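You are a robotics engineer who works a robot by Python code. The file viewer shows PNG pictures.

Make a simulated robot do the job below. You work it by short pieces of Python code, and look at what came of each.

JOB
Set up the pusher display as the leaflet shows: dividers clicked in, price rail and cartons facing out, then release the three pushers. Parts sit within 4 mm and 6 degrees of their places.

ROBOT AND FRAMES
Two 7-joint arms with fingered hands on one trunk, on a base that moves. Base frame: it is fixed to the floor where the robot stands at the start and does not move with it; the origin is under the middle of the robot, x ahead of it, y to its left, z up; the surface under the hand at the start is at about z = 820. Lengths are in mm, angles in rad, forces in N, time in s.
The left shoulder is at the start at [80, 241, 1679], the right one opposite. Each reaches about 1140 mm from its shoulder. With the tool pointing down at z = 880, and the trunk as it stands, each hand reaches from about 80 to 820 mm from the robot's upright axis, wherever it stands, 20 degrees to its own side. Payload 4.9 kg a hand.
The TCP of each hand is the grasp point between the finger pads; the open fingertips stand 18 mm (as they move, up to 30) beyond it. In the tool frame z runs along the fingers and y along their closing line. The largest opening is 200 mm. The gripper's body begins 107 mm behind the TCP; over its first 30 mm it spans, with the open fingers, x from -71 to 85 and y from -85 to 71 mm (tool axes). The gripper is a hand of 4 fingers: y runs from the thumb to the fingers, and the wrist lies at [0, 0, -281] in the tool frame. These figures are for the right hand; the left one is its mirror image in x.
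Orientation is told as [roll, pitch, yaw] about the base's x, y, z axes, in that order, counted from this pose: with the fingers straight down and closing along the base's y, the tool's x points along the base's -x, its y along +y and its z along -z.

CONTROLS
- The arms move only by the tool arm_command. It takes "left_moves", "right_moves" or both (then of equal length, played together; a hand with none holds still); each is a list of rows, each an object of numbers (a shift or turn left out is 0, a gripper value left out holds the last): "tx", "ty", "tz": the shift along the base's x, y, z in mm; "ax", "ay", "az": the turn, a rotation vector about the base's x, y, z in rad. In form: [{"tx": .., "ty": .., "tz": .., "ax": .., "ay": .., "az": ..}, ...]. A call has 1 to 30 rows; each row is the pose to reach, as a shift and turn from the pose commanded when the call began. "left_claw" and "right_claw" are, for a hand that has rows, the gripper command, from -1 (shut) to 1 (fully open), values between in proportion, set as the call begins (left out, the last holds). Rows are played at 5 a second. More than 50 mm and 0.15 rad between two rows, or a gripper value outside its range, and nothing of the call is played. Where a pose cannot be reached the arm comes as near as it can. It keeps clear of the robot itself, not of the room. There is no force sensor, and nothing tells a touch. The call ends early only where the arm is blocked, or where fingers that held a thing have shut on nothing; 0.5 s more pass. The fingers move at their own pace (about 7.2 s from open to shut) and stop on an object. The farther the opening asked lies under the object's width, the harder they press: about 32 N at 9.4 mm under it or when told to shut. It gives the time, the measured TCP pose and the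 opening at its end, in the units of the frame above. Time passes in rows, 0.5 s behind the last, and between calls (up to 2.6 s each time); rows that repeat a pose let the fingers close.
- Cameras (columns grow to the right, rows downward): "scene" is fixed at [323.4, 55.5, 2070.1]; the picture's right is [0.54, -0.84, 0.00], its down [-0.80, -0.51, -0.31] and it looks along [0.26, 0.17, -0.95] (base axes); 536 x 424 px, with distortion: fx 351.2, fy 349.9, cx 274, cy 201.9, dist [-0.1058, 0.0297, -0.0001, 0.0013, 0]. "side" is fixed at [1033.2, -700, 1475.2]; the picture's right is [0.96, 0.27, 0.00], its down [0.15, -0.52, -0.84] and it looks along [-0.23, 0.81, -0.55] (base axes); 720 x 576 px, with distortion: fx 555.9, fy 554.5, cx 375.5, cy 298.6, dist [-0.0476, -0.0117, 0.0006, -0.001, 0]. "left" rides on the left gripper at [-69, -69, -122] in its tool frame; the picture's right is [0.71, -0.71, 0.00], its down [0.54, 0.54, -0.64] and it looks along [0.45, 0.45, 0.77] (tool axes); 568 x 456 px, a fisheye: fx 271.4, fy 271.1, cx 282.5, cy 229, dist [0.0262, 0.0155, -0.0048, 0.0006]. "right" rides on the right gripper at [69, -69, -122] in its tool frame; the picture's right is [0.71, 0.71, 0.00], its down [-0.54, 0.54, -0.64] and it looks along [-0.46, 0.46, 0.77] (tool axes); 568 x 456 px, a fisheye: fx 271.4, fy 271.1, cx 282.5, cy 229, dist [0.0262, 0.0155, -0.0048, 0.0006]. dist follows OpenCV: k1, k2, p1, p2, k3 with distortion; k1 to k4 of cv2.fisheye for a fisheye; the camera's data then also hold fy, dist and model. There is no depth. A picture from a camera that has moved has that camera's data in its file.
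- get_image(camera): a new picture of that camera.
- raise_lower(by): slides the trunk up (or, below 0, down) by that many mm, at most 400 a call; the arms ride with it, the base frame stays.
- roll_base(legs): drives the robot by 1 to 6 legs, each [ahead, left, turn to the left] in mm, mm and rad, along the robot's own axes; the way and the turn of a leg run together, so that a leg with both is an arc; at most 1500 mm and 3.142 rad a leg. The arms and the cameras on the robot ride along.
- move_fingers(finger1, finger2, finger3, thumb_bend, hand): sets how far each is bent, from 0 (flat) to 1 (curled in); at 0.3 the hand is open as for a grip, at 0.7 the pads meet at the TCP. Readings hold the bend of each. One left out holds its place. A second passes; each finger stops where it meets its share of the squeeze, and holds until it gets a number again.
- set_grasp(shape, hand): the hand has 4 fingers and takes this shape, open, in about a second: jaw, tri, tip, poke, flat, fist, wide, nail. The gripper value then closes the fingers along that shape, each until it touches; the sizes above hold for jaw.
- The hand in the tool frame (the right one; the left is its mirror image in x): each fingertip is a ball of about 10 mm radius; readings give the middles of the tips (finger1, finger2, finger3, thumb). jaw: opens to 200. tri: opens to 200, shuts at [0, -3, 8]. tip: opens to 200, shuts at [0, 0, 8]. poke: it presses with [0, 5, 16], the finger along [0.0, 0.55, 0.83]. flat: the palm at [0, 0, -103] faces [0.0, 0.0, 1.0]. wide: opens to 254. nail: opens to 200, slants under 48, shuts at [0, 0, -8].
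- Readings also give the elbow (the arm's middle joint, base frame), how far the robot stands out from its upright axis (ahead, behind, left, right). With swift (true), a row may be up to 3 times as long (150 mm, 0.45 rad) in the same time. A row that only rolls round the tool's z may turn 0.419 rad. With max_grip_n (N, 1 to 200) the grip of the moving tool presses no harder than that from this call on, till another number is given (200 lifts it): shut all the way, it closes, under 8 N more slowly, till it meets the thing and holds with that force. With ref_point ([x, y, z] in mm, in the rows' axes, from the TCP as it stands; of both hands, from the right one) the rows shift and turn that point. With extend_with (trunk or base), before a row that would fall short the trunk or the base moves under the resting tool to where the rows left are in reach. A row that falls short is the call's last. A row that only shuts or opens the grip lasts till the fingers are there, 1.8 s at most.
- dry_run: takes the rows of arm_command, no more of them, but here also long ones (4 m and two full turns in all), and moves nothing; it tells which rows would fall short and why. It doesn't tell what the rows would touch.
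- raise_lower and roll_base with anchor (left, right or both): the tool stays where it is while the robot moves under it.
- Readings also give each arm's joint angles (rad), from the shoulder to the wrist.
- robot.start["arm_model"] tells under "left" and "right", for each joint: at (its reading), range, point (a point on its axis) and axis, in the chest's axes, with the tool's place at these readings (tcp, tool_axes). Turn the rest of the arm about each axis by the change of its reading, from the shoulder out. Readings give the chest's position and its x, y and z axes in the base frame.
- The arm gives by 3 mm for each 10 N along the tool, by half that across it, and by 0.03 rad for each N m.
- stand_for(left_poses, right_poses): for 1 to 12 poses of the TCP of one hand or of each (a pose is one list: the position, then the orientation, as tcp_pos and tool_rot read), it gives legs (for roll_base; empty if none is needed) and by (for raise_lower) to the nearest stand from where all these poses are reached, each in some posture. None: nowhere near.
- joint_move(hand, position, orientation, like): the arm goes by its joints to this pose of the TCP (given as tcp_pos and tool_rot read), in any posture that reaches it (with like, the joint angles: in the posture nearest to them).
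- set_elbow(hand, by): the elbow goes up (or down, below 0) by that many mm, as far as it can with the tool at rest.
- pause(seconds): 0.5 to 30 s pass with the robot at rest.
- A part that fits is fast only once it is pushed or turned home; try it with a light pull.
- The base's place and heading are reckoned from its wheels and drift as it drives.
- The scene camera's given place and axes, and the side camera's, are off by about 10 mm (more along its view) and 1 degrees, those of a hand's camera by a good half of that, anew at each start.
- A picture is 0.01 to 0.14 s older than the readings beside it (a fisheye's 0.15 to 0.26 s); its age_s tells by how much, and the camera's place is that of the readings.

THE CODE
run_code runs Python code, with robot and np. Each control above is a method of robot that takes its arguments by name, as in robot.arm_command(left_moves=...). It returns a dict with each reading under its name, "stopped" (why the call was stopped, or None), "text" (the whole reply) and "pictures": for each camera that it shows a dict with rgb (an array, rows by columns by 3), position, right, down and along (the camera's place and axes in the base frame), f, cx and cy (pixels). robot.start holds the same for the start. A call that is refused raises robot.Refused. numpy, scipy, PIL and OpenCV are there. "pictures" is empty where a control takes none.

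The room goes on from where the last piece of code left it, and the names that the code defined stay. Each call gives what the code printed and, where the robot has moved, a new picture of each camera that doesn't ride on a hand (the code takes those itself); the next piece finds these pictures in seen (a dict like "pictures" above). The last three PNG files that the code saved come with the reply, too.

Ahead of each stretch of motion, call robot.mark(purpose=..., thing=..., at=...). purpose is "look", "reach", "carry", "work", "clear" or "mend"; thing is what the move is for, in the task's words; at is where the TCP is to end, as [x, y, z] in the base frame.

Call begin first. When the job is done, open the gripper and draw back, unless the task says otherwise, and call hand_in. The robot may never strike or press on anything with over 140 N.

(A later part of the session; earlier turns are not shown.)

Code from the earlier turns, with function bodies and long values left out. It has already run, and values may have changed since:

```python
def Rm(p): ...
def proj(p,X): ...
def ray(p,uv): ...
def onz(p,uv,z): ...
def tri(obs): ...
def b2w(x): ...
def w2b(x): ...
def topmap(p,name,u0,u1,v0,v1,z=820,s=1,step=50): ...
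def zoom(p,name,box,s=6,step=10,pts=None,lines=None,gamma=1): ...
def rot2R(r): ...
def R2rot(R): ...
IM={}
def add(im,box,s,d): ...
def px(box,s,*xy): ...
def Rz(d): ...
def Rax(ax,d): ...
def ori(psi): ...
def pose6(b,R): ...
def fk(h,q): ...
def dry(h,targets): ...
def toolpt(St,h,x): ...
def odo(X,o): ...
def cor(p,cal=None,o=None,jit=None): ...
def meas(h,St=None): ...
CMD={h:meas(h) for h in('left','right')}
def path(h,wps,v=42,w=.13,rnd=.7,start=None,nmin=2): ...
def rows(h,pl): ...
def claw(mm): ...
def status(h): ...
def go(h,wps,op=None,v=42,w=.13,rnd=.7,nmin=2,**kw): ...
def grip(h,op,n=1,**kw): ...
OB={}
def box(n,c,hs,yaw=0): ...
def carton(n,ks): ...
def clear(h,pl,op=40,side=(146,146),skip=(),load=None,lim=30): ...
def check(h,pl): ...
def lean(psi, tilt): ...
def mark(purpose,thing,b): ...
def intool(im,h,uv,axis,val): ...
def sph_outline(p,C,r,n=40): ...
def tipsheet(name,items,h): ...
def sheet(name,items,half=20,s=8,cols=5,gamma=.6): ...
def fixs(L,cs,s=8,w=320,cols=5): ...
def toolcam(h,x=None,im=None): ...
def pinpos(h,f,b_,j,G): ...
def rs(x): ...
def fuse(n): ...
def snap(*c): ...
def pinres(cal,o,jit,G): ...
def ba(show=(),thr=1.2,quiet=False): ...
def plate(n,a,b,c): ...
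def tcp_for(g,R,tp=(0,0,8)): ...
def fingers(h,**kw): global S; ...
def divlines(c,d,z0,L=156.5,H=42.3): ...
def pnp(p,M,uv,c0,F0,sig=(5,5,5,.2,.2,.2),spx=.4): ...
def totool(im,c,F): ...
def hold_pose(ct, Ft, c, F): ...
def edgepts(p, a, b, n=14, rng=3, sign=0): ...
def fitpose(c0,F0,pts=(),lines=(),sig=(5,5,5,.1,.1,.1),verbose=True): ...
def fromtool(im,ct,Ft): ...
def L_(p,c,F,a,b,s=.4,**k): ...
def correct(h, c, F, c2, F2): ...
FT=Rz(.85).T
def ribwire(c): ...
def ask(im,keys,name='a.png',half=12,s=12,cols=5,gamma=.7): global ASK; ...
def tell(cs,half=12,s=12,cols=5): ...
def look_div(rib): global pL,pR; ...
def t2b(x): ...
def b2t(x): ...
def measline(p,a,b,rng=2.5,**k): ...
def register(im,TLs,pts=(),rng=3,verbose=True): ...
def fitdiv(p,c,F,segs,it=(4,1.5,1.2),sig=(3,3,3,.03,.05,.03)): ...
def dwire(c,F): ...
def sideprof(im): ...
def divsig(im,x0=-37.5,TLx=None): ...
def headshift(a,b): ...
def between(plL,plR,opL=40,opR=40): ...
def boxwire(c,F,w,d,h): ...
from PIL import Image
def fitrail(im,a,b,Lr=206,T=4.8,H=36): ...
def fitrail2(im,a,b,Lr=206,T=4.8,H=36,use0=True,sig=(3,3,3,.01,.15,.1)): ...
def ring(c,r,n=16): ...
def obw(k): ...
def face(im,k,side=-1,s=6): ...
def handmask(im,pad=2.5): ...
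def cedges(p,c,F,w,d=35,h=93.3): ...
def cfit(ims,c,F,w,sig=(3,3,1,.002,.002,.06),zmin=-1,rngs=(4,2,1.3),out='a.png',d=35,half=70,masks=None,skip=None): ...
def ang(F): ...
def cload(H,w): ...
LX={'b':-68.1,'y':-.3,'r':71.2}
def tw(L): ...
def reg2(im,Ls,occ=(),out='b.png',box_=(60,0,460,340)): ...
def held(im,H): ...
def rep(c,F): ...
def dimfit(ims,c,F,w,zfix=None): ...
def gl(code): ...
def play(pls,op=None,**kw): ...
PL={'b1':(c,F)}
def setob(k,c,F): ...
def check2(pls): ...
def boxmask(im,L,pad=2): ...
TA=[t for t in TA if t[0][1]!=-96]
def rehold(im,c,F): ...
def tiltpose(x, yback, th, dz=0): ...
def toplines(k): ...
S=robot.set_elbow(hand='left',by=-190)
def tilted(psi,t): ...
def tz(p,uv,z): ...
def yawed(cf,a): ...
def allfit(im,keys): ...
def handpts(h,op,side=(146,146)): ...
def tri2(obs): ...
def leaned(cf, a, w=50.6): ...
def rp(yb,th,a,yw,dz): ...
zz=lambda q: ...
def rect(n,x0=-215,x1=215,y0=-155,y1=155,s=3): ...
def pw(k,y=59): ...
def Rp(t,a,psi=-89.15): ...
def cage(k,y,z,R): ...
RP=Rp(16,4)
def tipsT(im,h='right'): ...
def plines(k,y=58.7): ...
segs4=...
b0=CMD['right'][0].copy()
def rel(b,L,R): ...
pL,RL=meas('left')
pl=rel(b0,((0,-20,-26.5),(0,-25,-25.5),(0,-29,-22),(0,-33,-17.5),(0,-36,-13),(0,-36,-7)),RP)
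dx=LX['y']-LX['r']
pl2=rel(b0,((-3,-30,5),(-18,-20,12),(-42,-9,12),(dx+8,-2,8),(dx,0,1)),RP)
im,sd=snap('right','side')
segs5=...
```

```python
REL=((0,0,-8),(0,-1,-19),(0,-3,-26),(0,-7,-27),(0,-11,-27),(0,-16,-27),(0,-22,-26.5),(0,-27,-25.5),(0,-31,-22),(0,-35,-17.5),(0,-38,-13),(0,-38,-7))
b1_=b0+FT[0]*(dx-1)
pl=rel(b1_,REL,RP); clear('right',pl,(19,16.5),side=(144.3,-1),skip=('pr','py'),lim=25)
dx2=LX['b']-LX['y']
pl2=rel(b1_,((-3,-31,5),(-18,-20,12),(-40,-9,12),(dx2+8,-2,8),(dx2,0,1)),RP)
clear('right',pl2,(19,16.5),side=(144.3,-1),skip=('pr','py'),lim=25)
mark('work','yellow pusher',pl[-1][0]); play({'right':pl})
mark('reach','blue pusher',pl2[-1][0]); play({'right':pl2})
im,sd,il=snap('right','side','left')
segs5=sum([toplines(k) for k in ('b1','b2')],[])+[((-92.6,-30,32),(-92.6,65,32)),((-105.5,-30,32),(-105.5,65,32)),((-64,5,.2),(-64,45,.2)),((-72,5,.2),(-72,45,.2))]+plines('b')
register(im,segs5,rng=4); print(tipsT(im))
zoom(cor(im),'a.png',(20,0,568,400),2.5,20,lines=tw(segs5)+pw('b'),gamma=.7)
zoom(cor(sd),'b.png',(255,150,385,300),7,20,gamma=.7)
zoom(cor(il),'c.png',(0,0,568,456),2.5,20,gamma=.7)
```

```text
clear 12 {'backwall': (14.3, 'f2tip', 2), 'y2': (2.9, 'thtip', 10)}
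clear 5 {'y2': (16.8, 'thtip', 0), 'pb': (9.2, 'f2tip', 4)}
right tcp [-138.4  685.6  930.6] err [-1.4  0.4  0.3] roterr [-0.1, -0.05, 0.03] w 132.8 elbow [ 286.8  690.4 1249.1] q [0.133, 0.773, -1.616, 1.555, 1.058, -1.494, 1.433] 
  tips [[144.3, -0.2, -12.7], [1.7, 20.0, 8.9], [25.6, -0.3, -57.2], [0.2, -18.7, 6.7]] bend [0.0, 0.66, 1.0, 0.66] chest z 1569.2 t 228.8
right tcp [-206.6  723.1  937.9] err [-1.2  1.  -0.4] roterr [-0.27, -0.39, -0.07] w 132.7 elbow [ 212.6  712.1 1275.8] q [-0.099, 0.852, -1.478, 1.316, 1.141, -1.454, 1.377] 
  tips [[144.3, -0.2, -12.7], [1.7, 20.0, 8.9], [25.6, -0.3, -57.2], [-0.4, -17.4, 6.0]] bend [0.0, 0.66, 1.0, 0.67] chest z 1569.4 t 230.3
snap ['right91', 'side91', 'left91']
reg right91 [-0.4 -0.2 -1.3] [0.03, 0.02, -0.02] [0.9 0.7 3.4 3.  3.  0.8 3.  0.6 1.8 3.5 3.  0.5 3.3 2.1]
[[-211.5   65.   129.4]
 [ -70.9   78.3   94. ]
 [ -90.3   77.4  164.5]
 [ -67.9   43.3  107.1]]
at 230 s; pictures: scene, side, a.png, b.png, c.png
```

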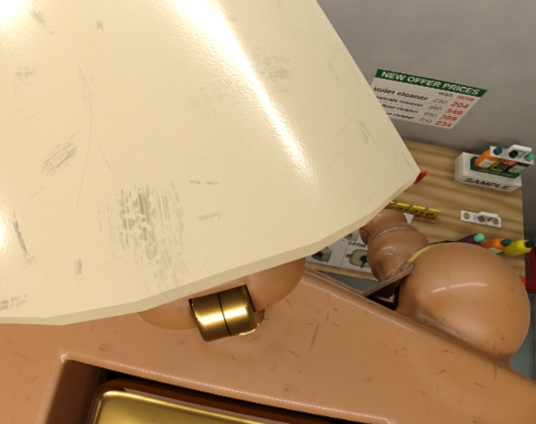

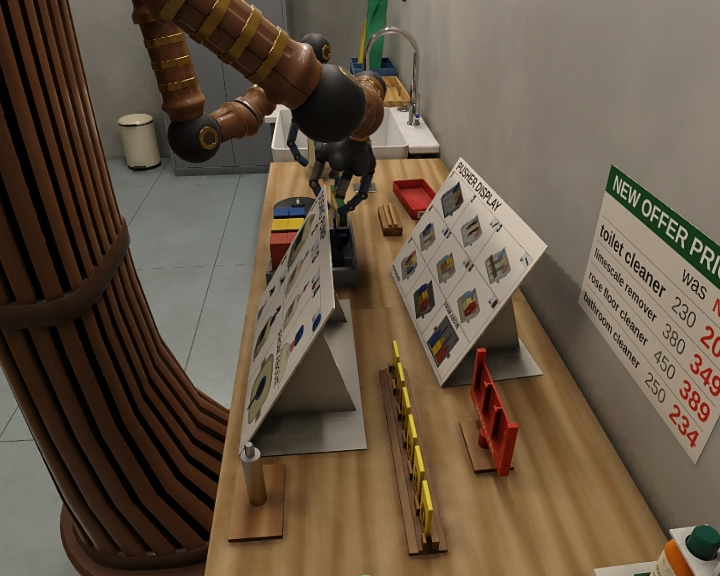

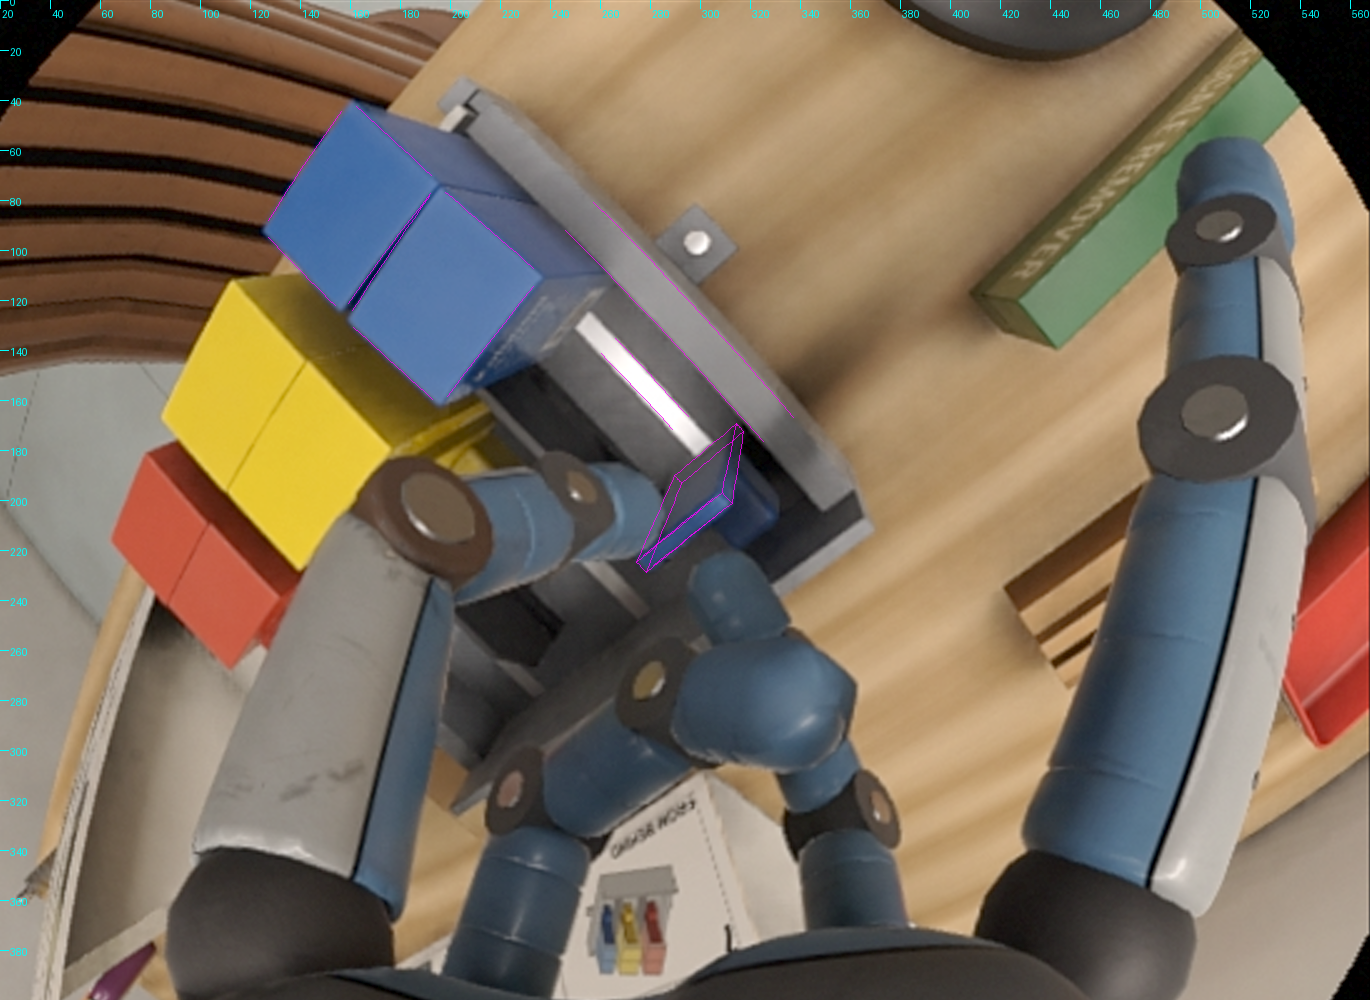

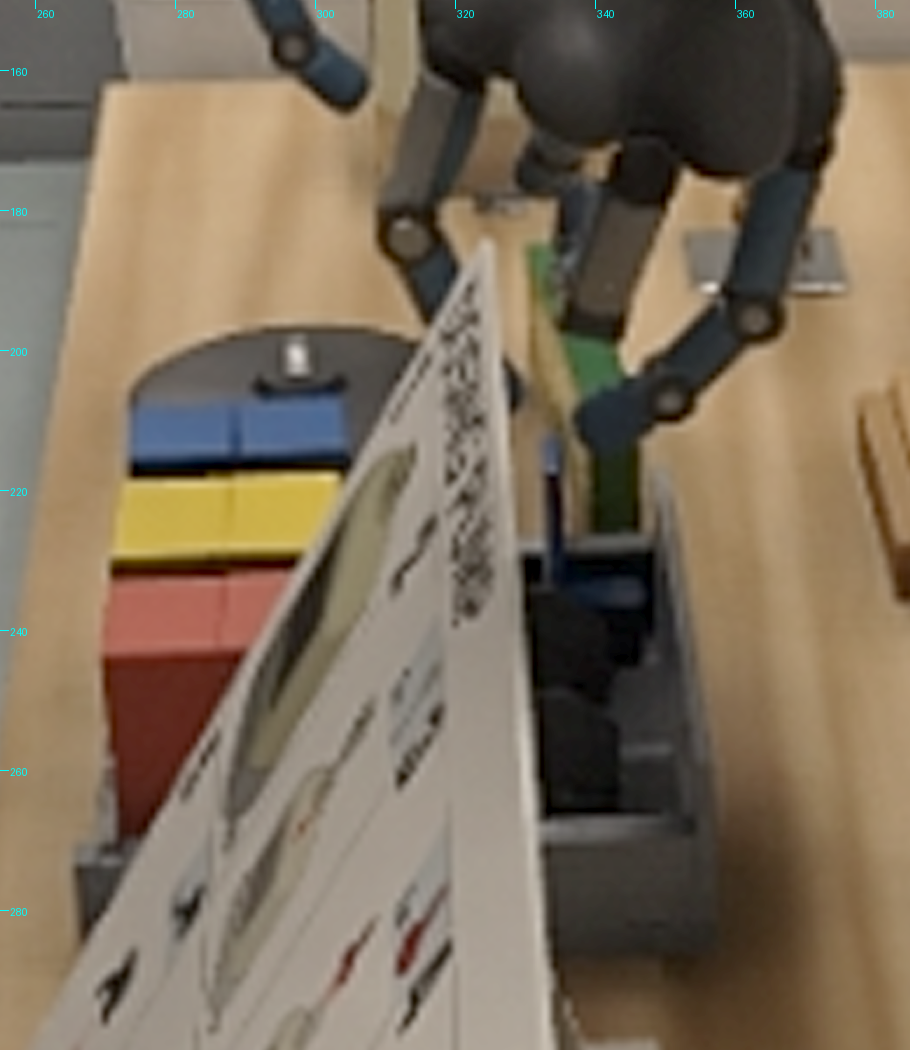

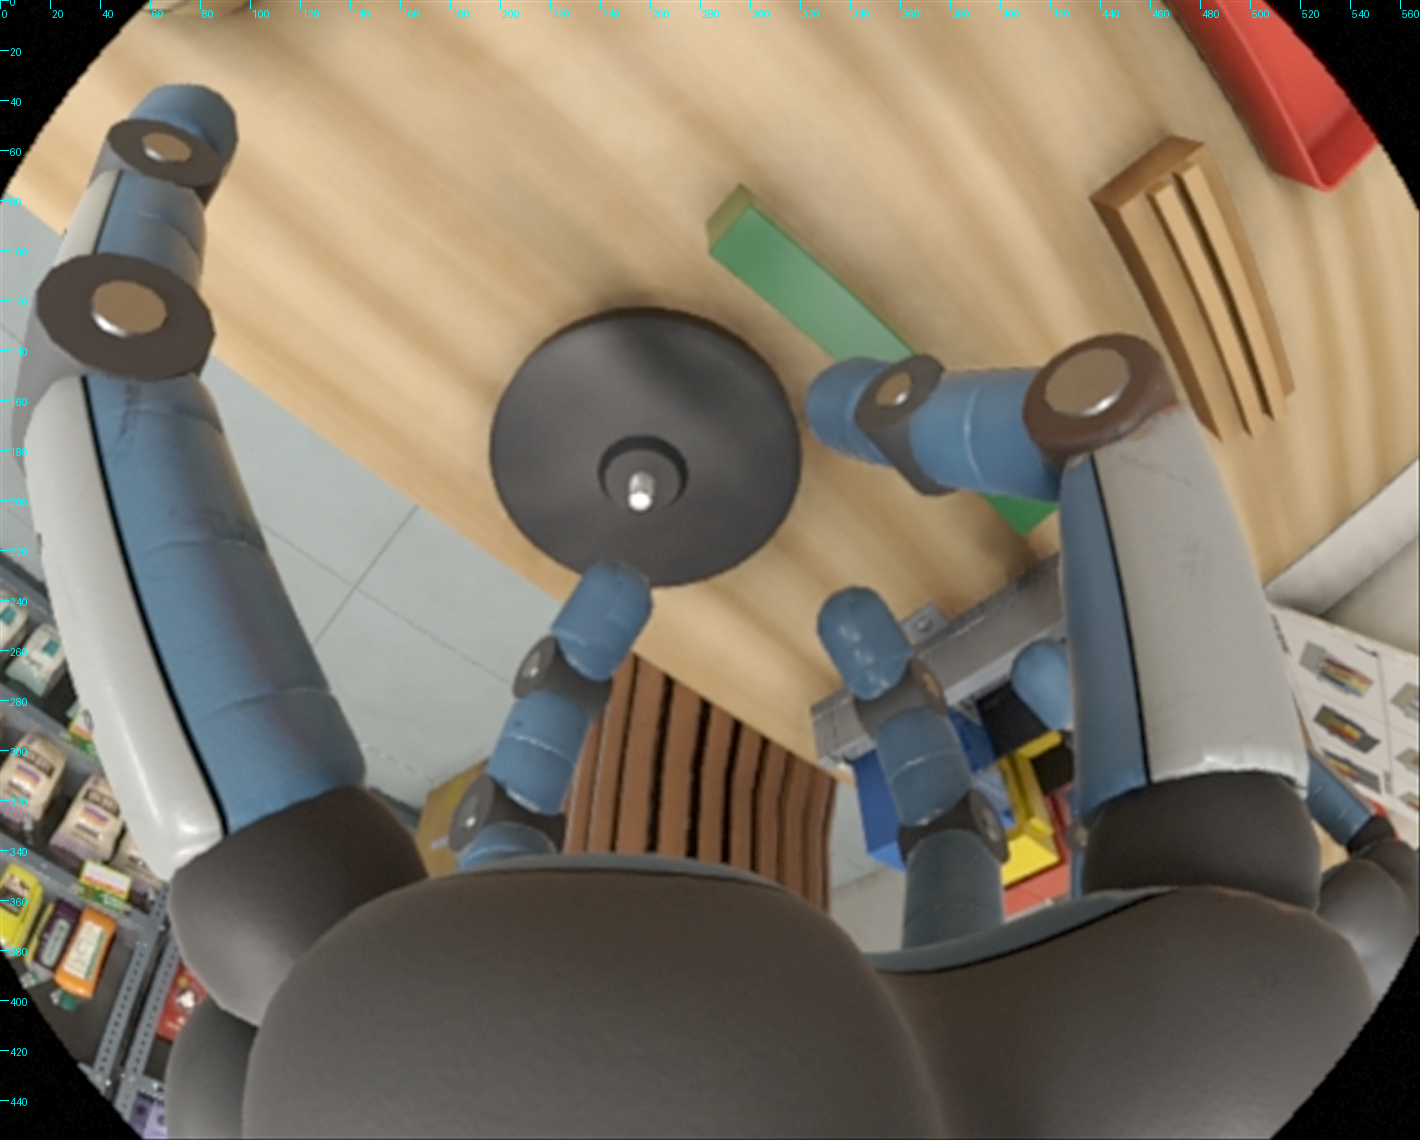

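```python
b2_=b1_+FT[0]*(dx2+.5)
pl=rel(b2_,REL+((2,-33,5),(6,-26,22)),RP); clear('right',pl,(20,17.4),side=(144.3,-1),skip=('pr','py','pb'),lim=25)
mark('work','blue pusher',pl[-1][0]); play({'right':pl})
im,sd=snap('right','side')
zoom(cor(im),'a.png',(20,0,468,400),3,20,gamma=.7)
zoom(cor(sd),'b.png',(255,150,385,300),7,20,gamma=.7)
for k in ('pr','py','pb'): OB.pop(k)
end=((-150,750,1055),Rp(4,0))
pl=path('right',[end],v=22,w=.06)
clear('right',pl,160,side=(146,146),lim=50); check2({'right':pl})
```

```text
clear 14 {'backwall': (13.6, 'f2tip', 2), 'b2': (2.0, 'thtip', 10)}
right tcp [-198.5  695.8  959.3] err [-0.  -0.5  0. ] roterr [-0.16, -0.05, 0.04] w 132.6 elbow [ 229.2  708.1 1272.8] q [-0.051, 0.841, -1.506, 1.443, 1.122, -1.492, 1.459] 
  tips [[144.3, -0.2, -12.7], [0.0, 19.7, 7.6], [25.6, -0.3, -57.2], [-0.3, -16.2, 5.1]] bend [0.0, 0.66, 1.0, 0.67] chest z 1569.1 t 233.5
snap ['right92', 'side92']
clear 7 {'backwall': (41.5, 'f2tip', 0), 'b1': (47.1, 'thtip', 0), 'b2': (47.6, 'thtip', 0), 'leafD': (47.4, 'f3tip', 6)}
7 every row is in reach
right fingertips at the last pose, as now bent (base frame): [[585.0, 552.0, 1067.0], [658.0, 425.0, 1045.0], [634.0, 444.0, 1111.0], [625.0, 412.0, 1050.0]]
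right max step 21.6 0.04
at 233 s; pictures: scene, side, a.png, b.png
```

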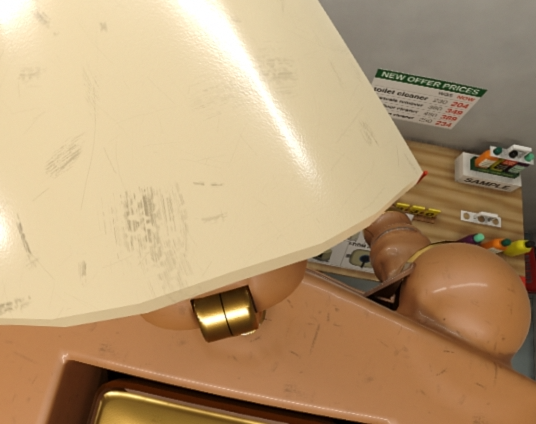

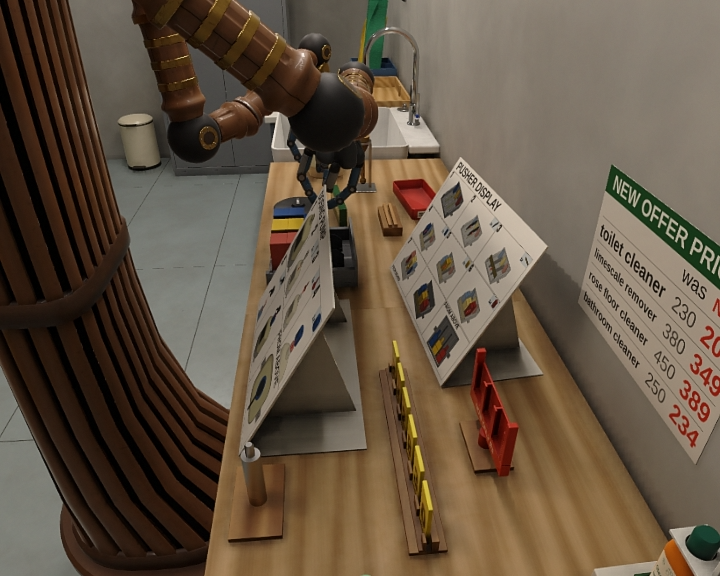

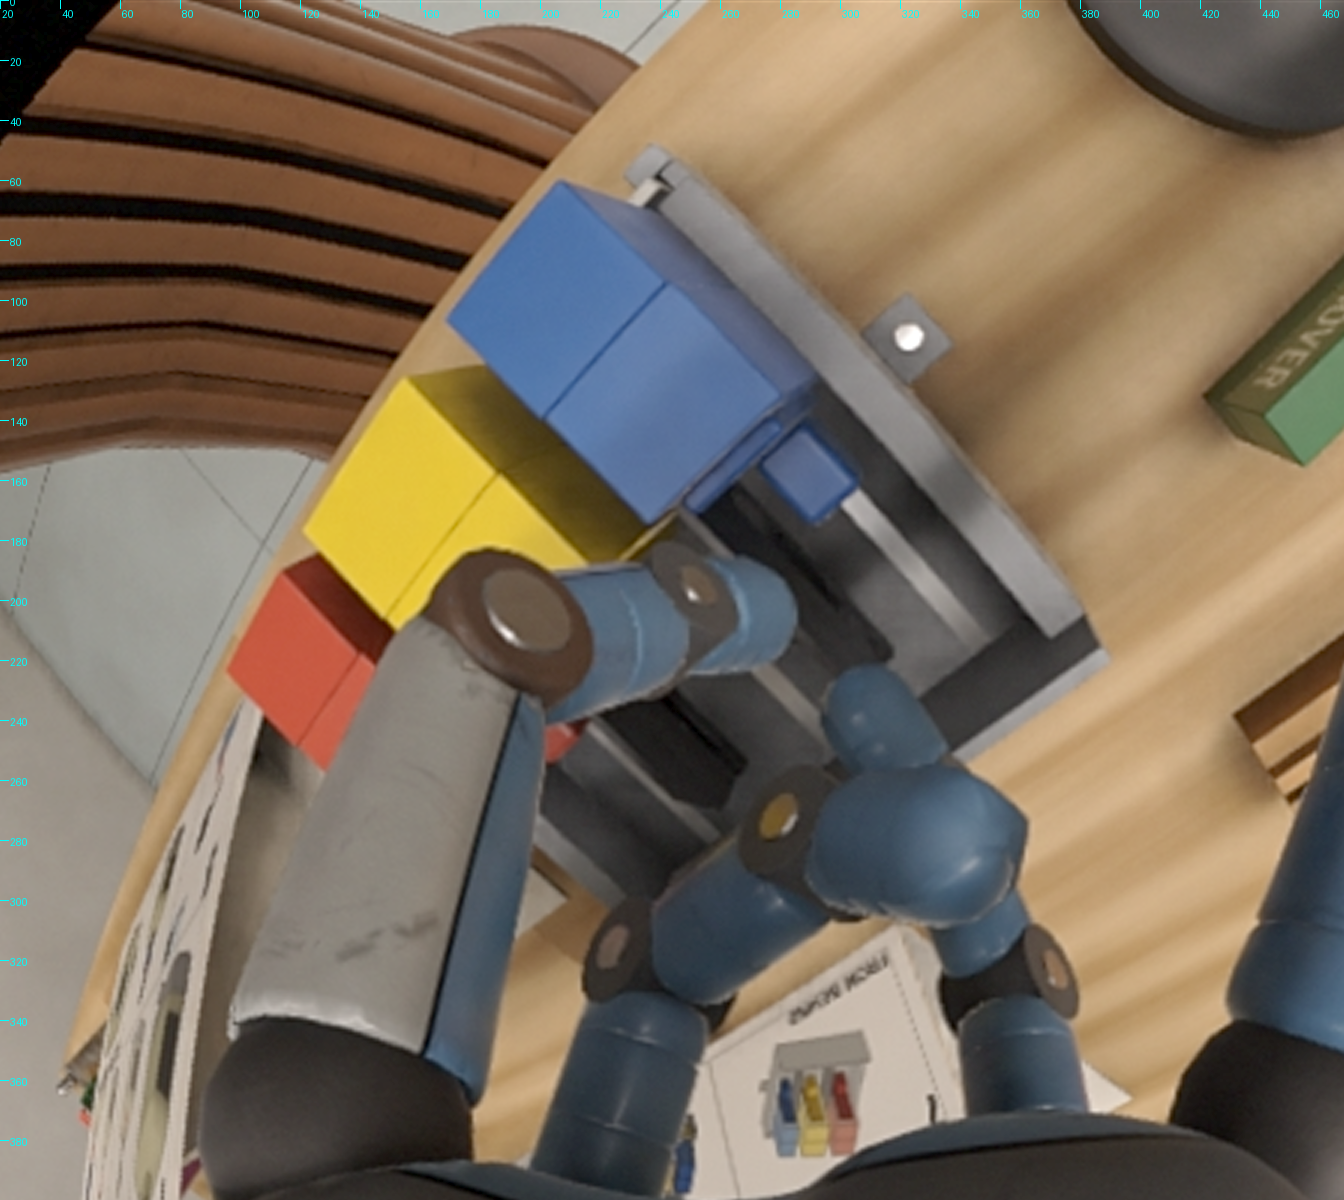

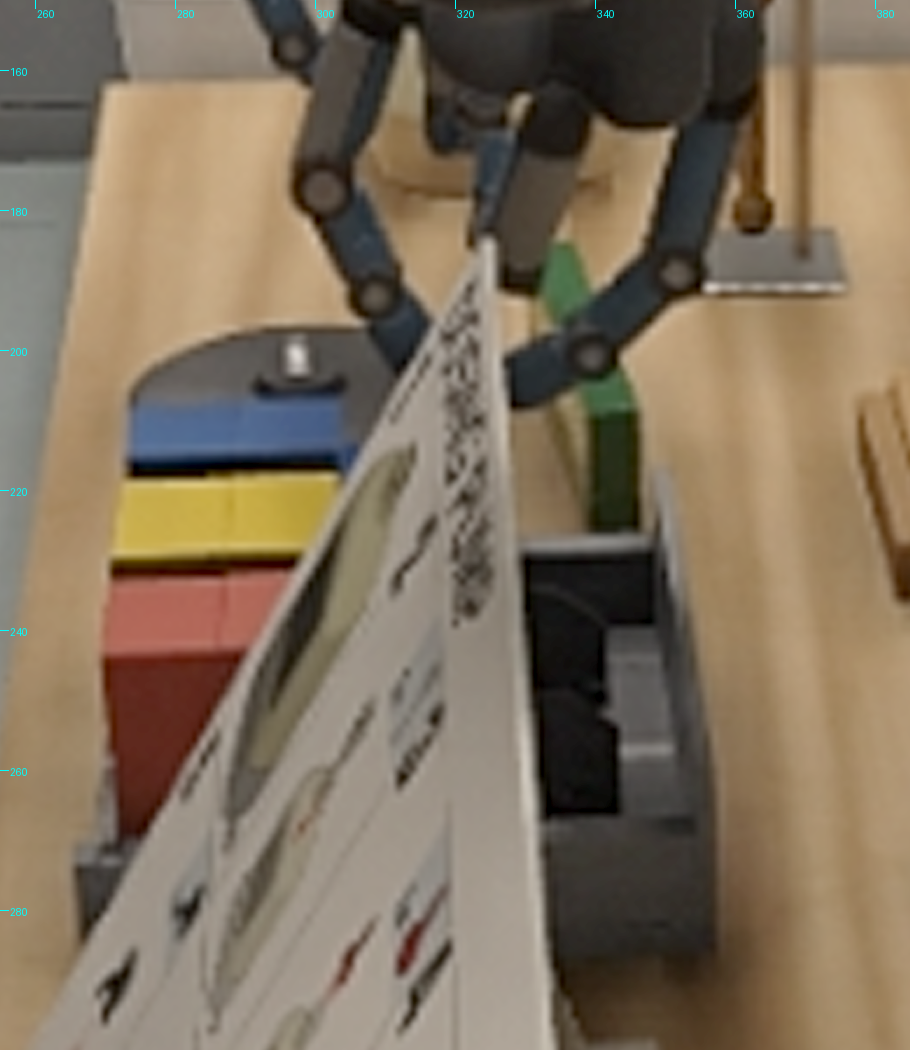

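```python
p_,R_=CMD['right']
end=((-150,660,1075),Rp(0,0))
pl=path('right',[(p_+[8,0,45],Rp(12,3)),end],v=16,w=.05)
clear('right',pl,160,side=(146,146),lim=50)
d_=robot.dry_run(right_moves=rows('right',pl))['text']; print(d_[:300])
if 'every row is in reach' in d_:
    mark('clear','pusher display',end[0]); play({'right':pl},{'right':160})
    im,sd,il=snap('right','side','left')
    zoom(cor(im),'a.png',(0,0,568,456),2.5,20,gamma=.7)
```

```text
clear 10 {'backwall': (39.0, 'f2tip', 0), 'b1': (46.9, 'thtip', 0), 'b2': (47.9, 'thtip', 0), 'leafD': (37.4, 'f3tip', 7)}
every row is in reach
right fingertips at the last pose, as now bent (base frame): [[501.0, 518.0, 1087.0], [575.0, 392.0, 1066.0], [547.0, 409.0, 1131.0], [542.0, 378.0, 1069.0]]
right tcp [-149.4  660.7 1074.6] err [ 0.6  0.7 -0.4] roterr [-0.06, -0.06, 0.14] w 157.5 elbow [ 256.2  737.3 1303.3] q [0.03, 0.935, -1.592, 1.92, 0.958, -1.759, 1.836] 
  tips [[144.3, -0.2, -12.7], [0.0, 89.1, 8.2], [-145.6, -0.3, -12.9], [0.0, -89.7, 7.7]] bend [0.0, 0.38, 0.0, 0.39] chest z 1569.8 t 235.9
snap ['right93', 'side93', 'left93']
at 236 s; pictures: scene, side, a.png
```

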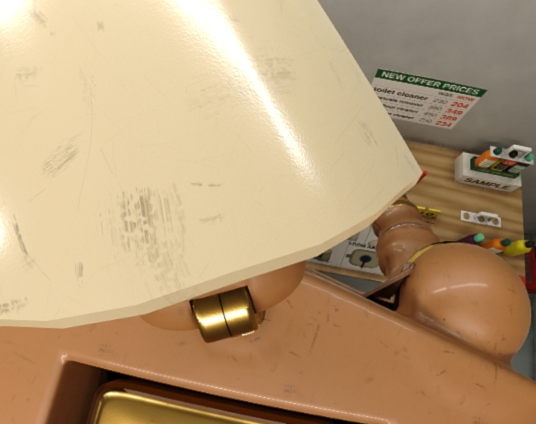

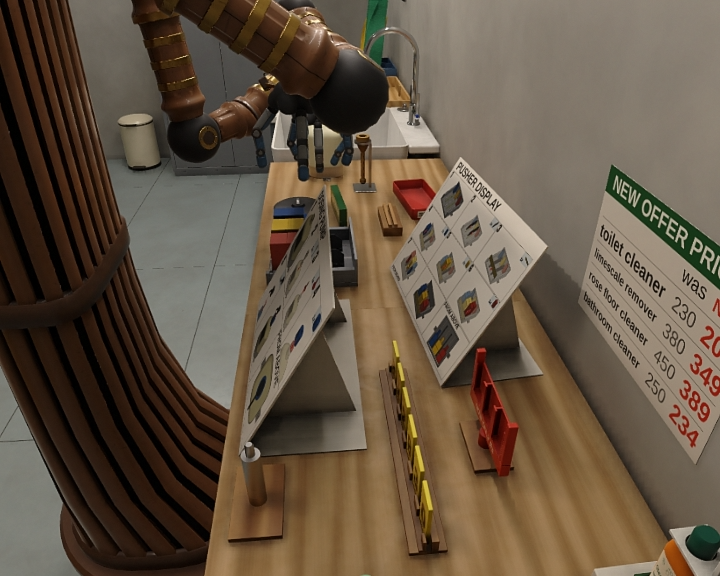

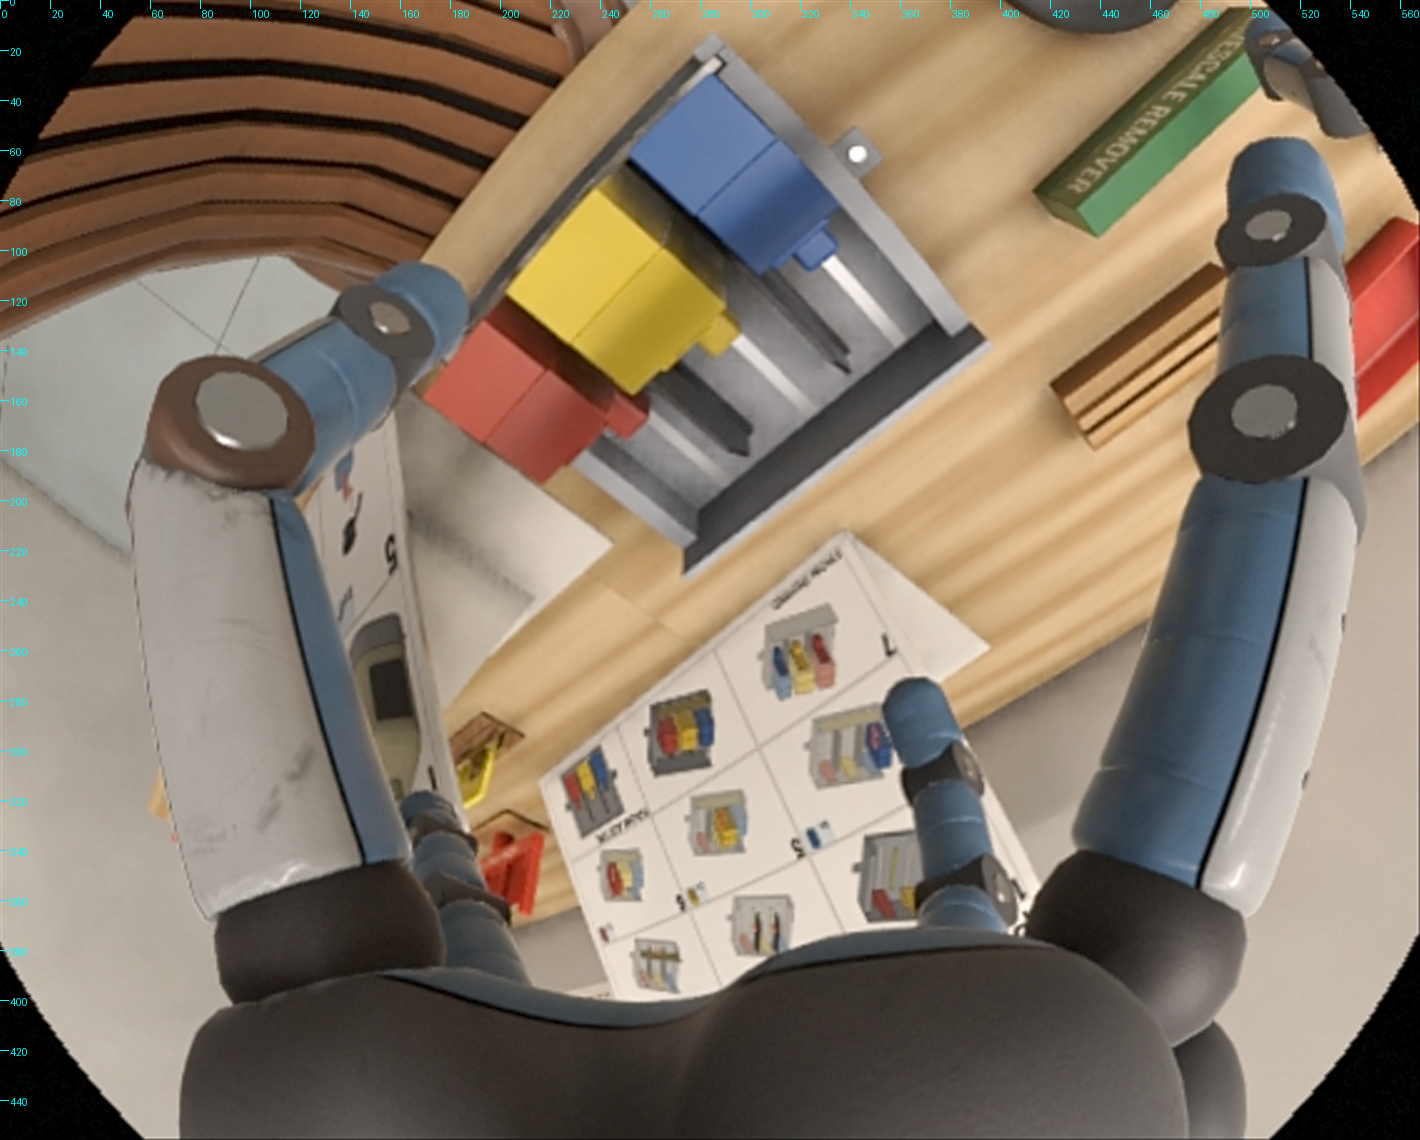

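```python
segs6=[((x,25,.2),(x,80,.2)) for x in (4,-4,-64,-72,67.4,75.4)]+[((-92.6,-30,32),(-92.6,85,32)),((-105.5,-70,32),(-105.5,85,32)),((100,10,32),(100,85,32)),((113,10,32),(113,85,32))]+[((-98,-86.6,36),(-60,-86.6,36))]+[((-100,97,58),(100,97,58))][:0]
register(im,segs6,rng=3)
for k,y in (('b1',-64),('b2',-28.5),('y1',-64),('y2',-28.5),('r2',-64),('r1',-28.5)): PL[k]=(t2b([b2t(PL[k][0])[0],y,.5]),FT)
allfit(im,['b1','b2','y1','y2','r2','r1'])
dv=[((x,-70,46),(x,60,46)) for x in(-37.5,37.5)]
zoom(cor(im),'a.png',(155,5,405,240),5.5,20,lines=tw(segs6+dv+sum([toplines(k) for k in PL],[])+[TA[8],TA[9]]),gamma=.7)
first=[n for n in IM if n.startswith('side')][0]; print(first)
Image.fromarray(np.concatenate([cor(first)['rgb'][100:,200:],cor(sd)['rgb'][100:,200:]],1)).resize((1560,714),Image.LANCZOS).save('b.png')
zoom(cor(il),'c.png',(280,180,540,380),5,20,gamma=.7)
```

```text
reg right93 [-0.4  0.9 -1.1] [0.04, 0.32, -0.02] [2.5 0.6 1.4 1.2 1.9 2.5 0.8 1.8 2.  0.6 1.7]
fit shift [ 0.6 -1.2  0.2] rot [ 0.  -0.  -0.6] sd [0.2 0.2 0.3 0.1 0.1 0.7] res [6.3 2.1 3.  0.9]
b1 bottom [-67.9 -65.2   0.7] top [-67.9 -65.2  95.3] yaw,tiltx,tilty [-0.6 -0.  -0. ]
fit shift [ 0.3 -0.3  0.2] rot [ 0.  -0.   0.7] sd [0.2 0.2 0.3 0.1 0.1 0.6] res [2.4 3.  1.8 1.5]
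b2 bottom [-69.  -28.8   0.7] top [-69.  -28.9  95.3] yaw,tiltx,tilty [ 0.7 -0.  -0. ]
fit shift [ 1.  -0.3 -0. ] rot [-0.  -0.   0.2] sd [0.2 0.2 0.3 0.1 0.1 0.5] res [1.6 1.6 0.5 0.7]
y1 bottom [  1.1 -64.3   0.5] top [  1.1 -64.3  95.1] yaw,tiltx,tilty [ 0.2 -0.   0. ]
fit shift [0.5 0.1 0.2] rot [ 0.  -0.   0.2] sd [0.2 0.3 0.3 0.1 0.1 0.6] res [3.7 4.8 0.7 0.8]
y2 bottom [  0.3 -28.4   0.7] top [  0.3 -28.4  95.3] yaw,tiltx,tilty [ 0.2 -0.  -0. ]
fit shift [ 0.7 -0.2 -0.1] rot [-0.   0.   0.3] sd [0.3 0.2 0.3 0.1 0.1 0.6] res [2.1 1.9 0.3 1.8]
r2 bottom [ 71.7 -64.2   0.4] top [ 71.7 -64.2  95. ] yaw,tiltx,tilty [0.3 0.  0. ]
fit shift [2.  0.9 0.4] rot [ 0.  -0.  -2.7] sd [0.4 0.3 0.4 0.1 0.1 0.7] res [4.9 4.4 3.4 4.3]
r1 bottom [ 71.1 -27.6   0.9] top [ 71.1 -27.6  95.5] yaw,tiltx,tilty [-2.7 -0.  -0. ]
side0
at 236 s; pictures: a.png, b.png, c.png
```

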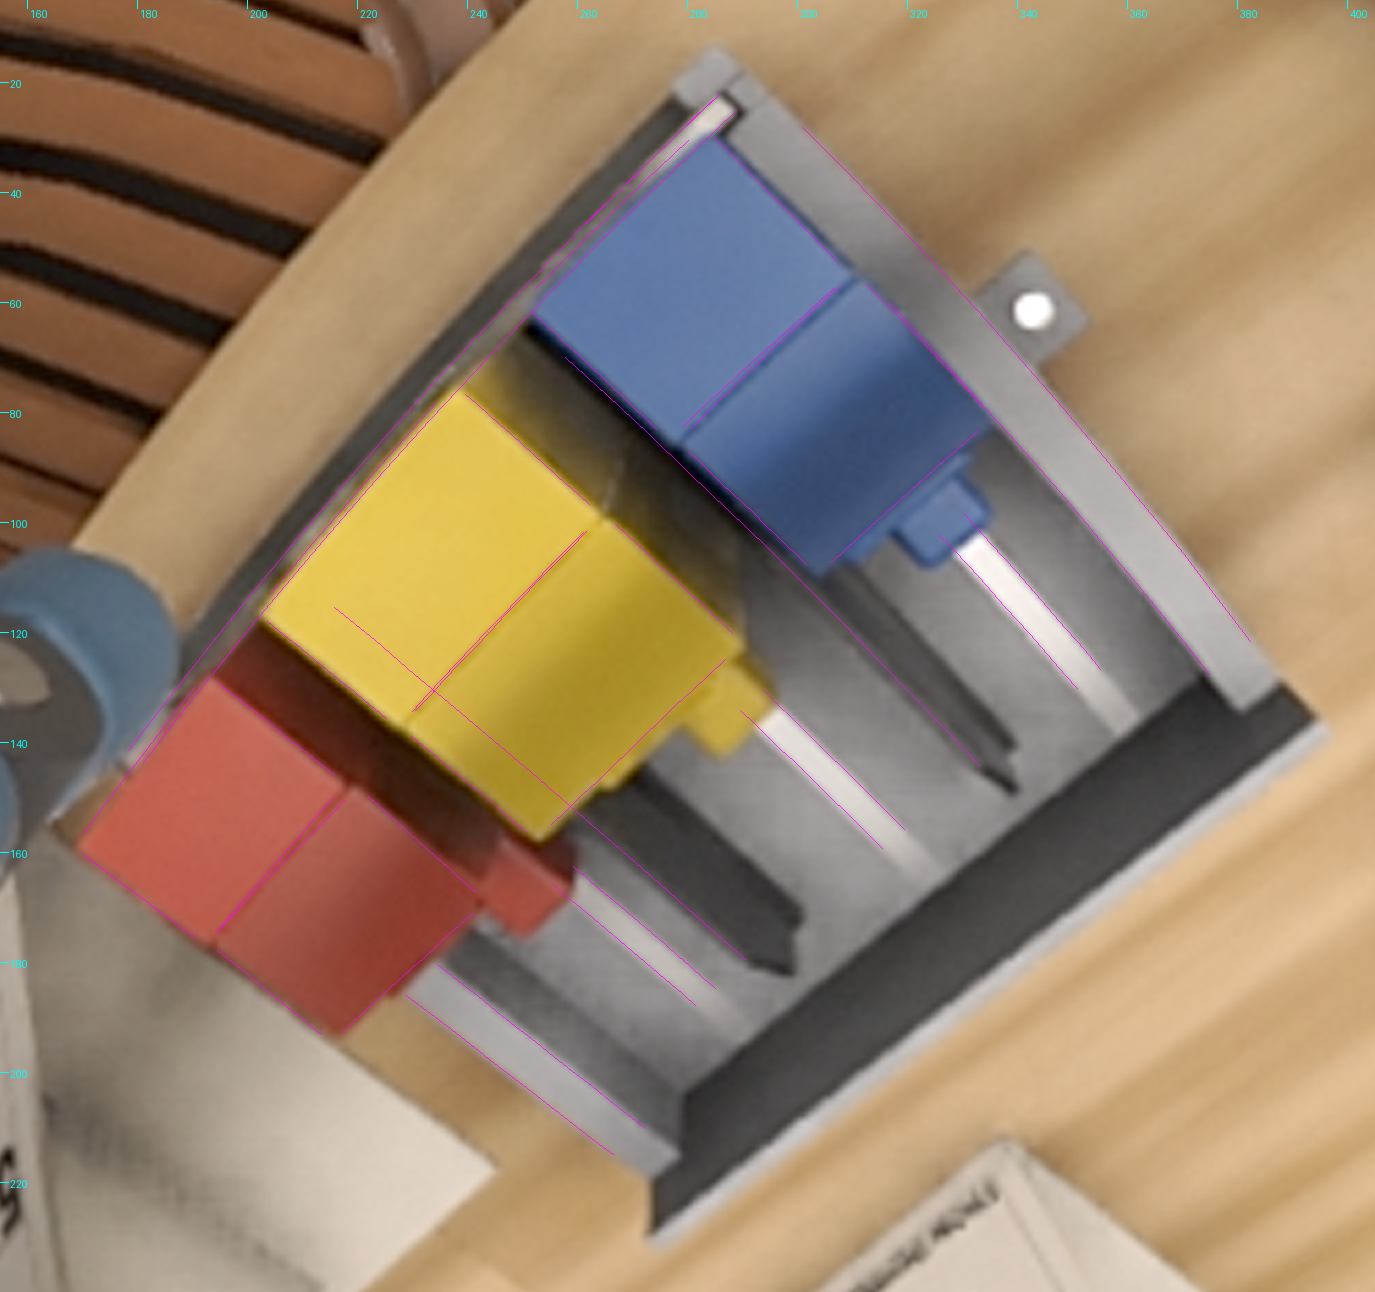

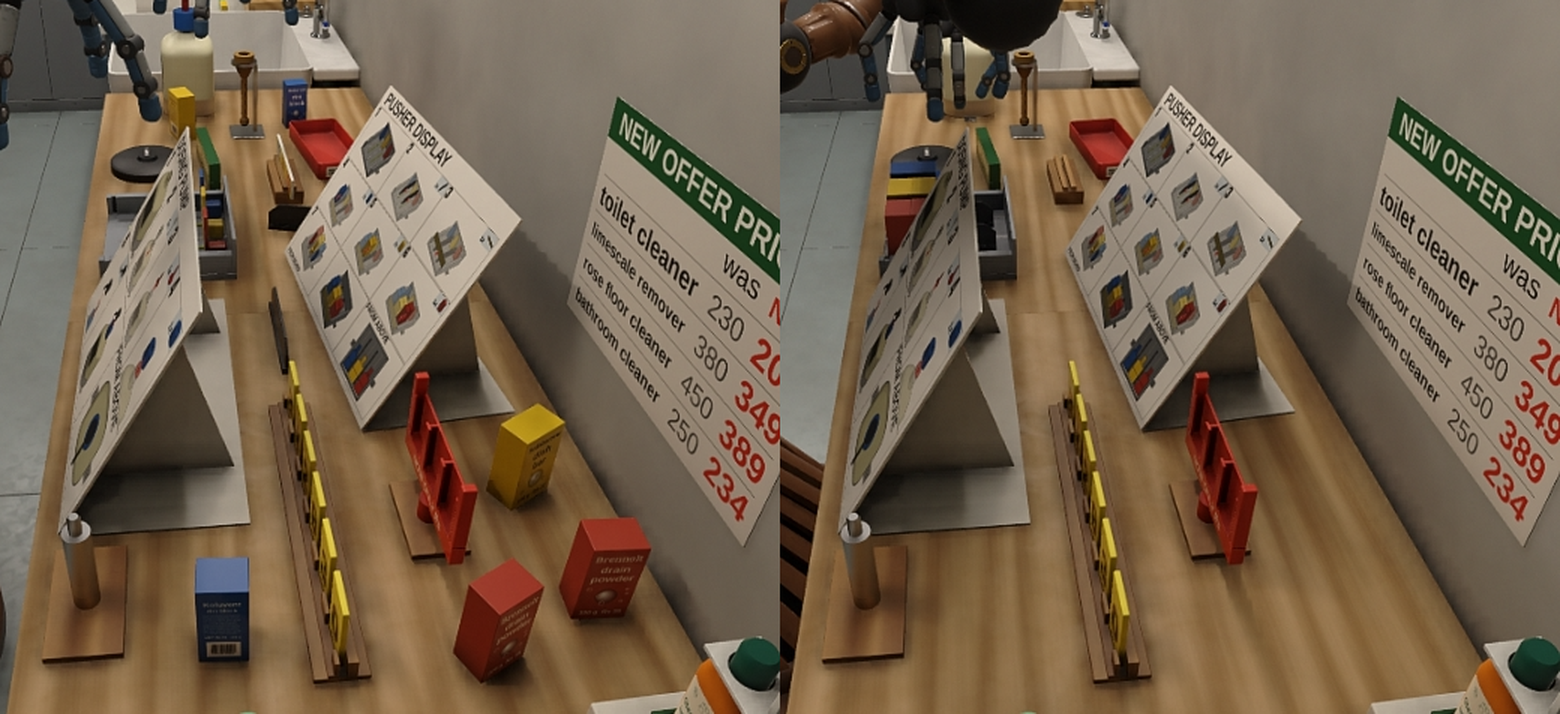

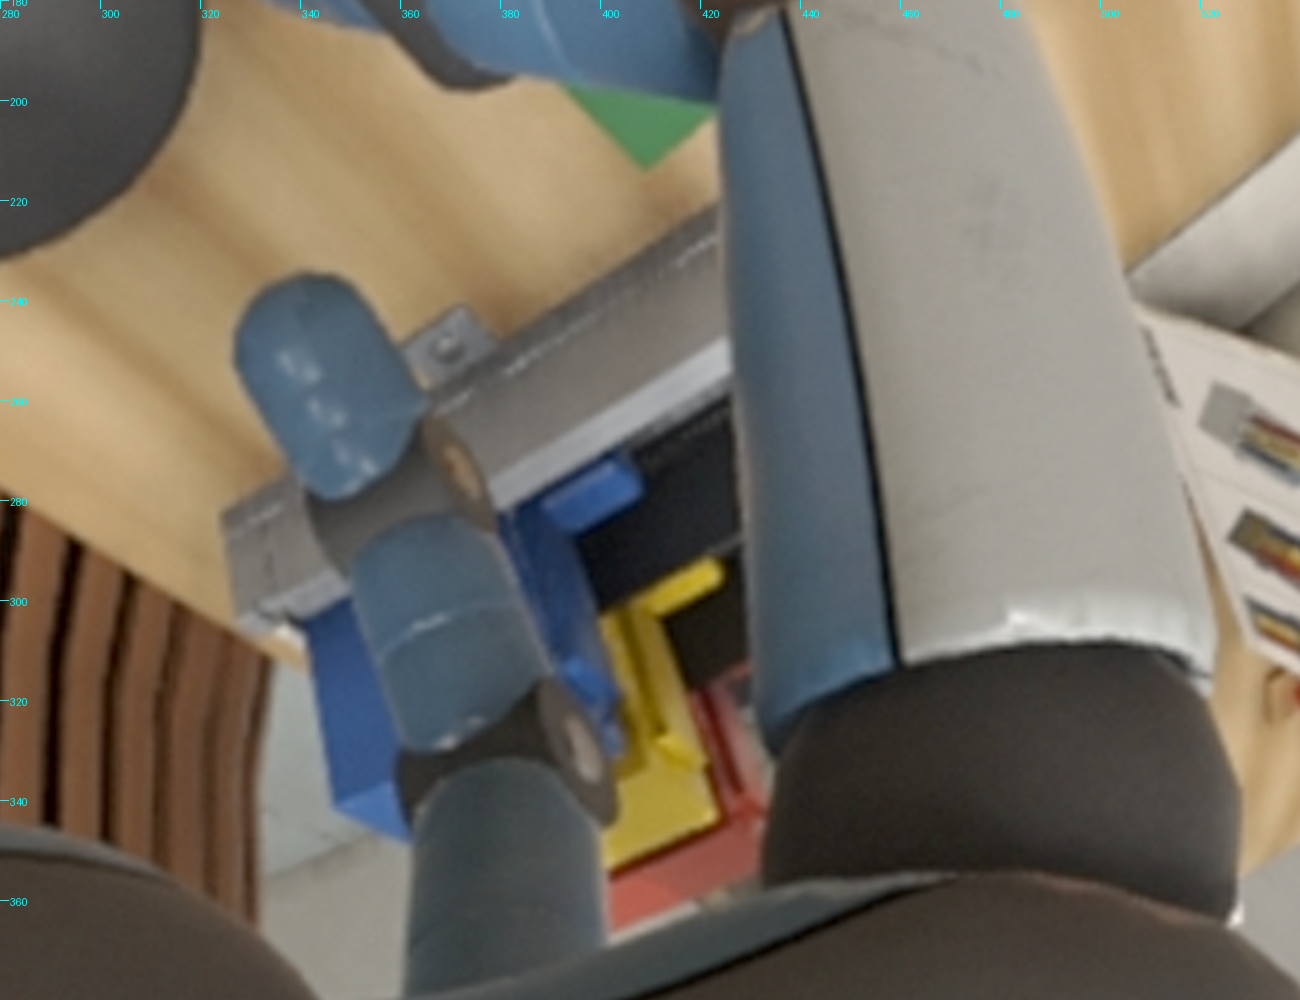

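Request:
hand_in()

```text
Handed in.
```

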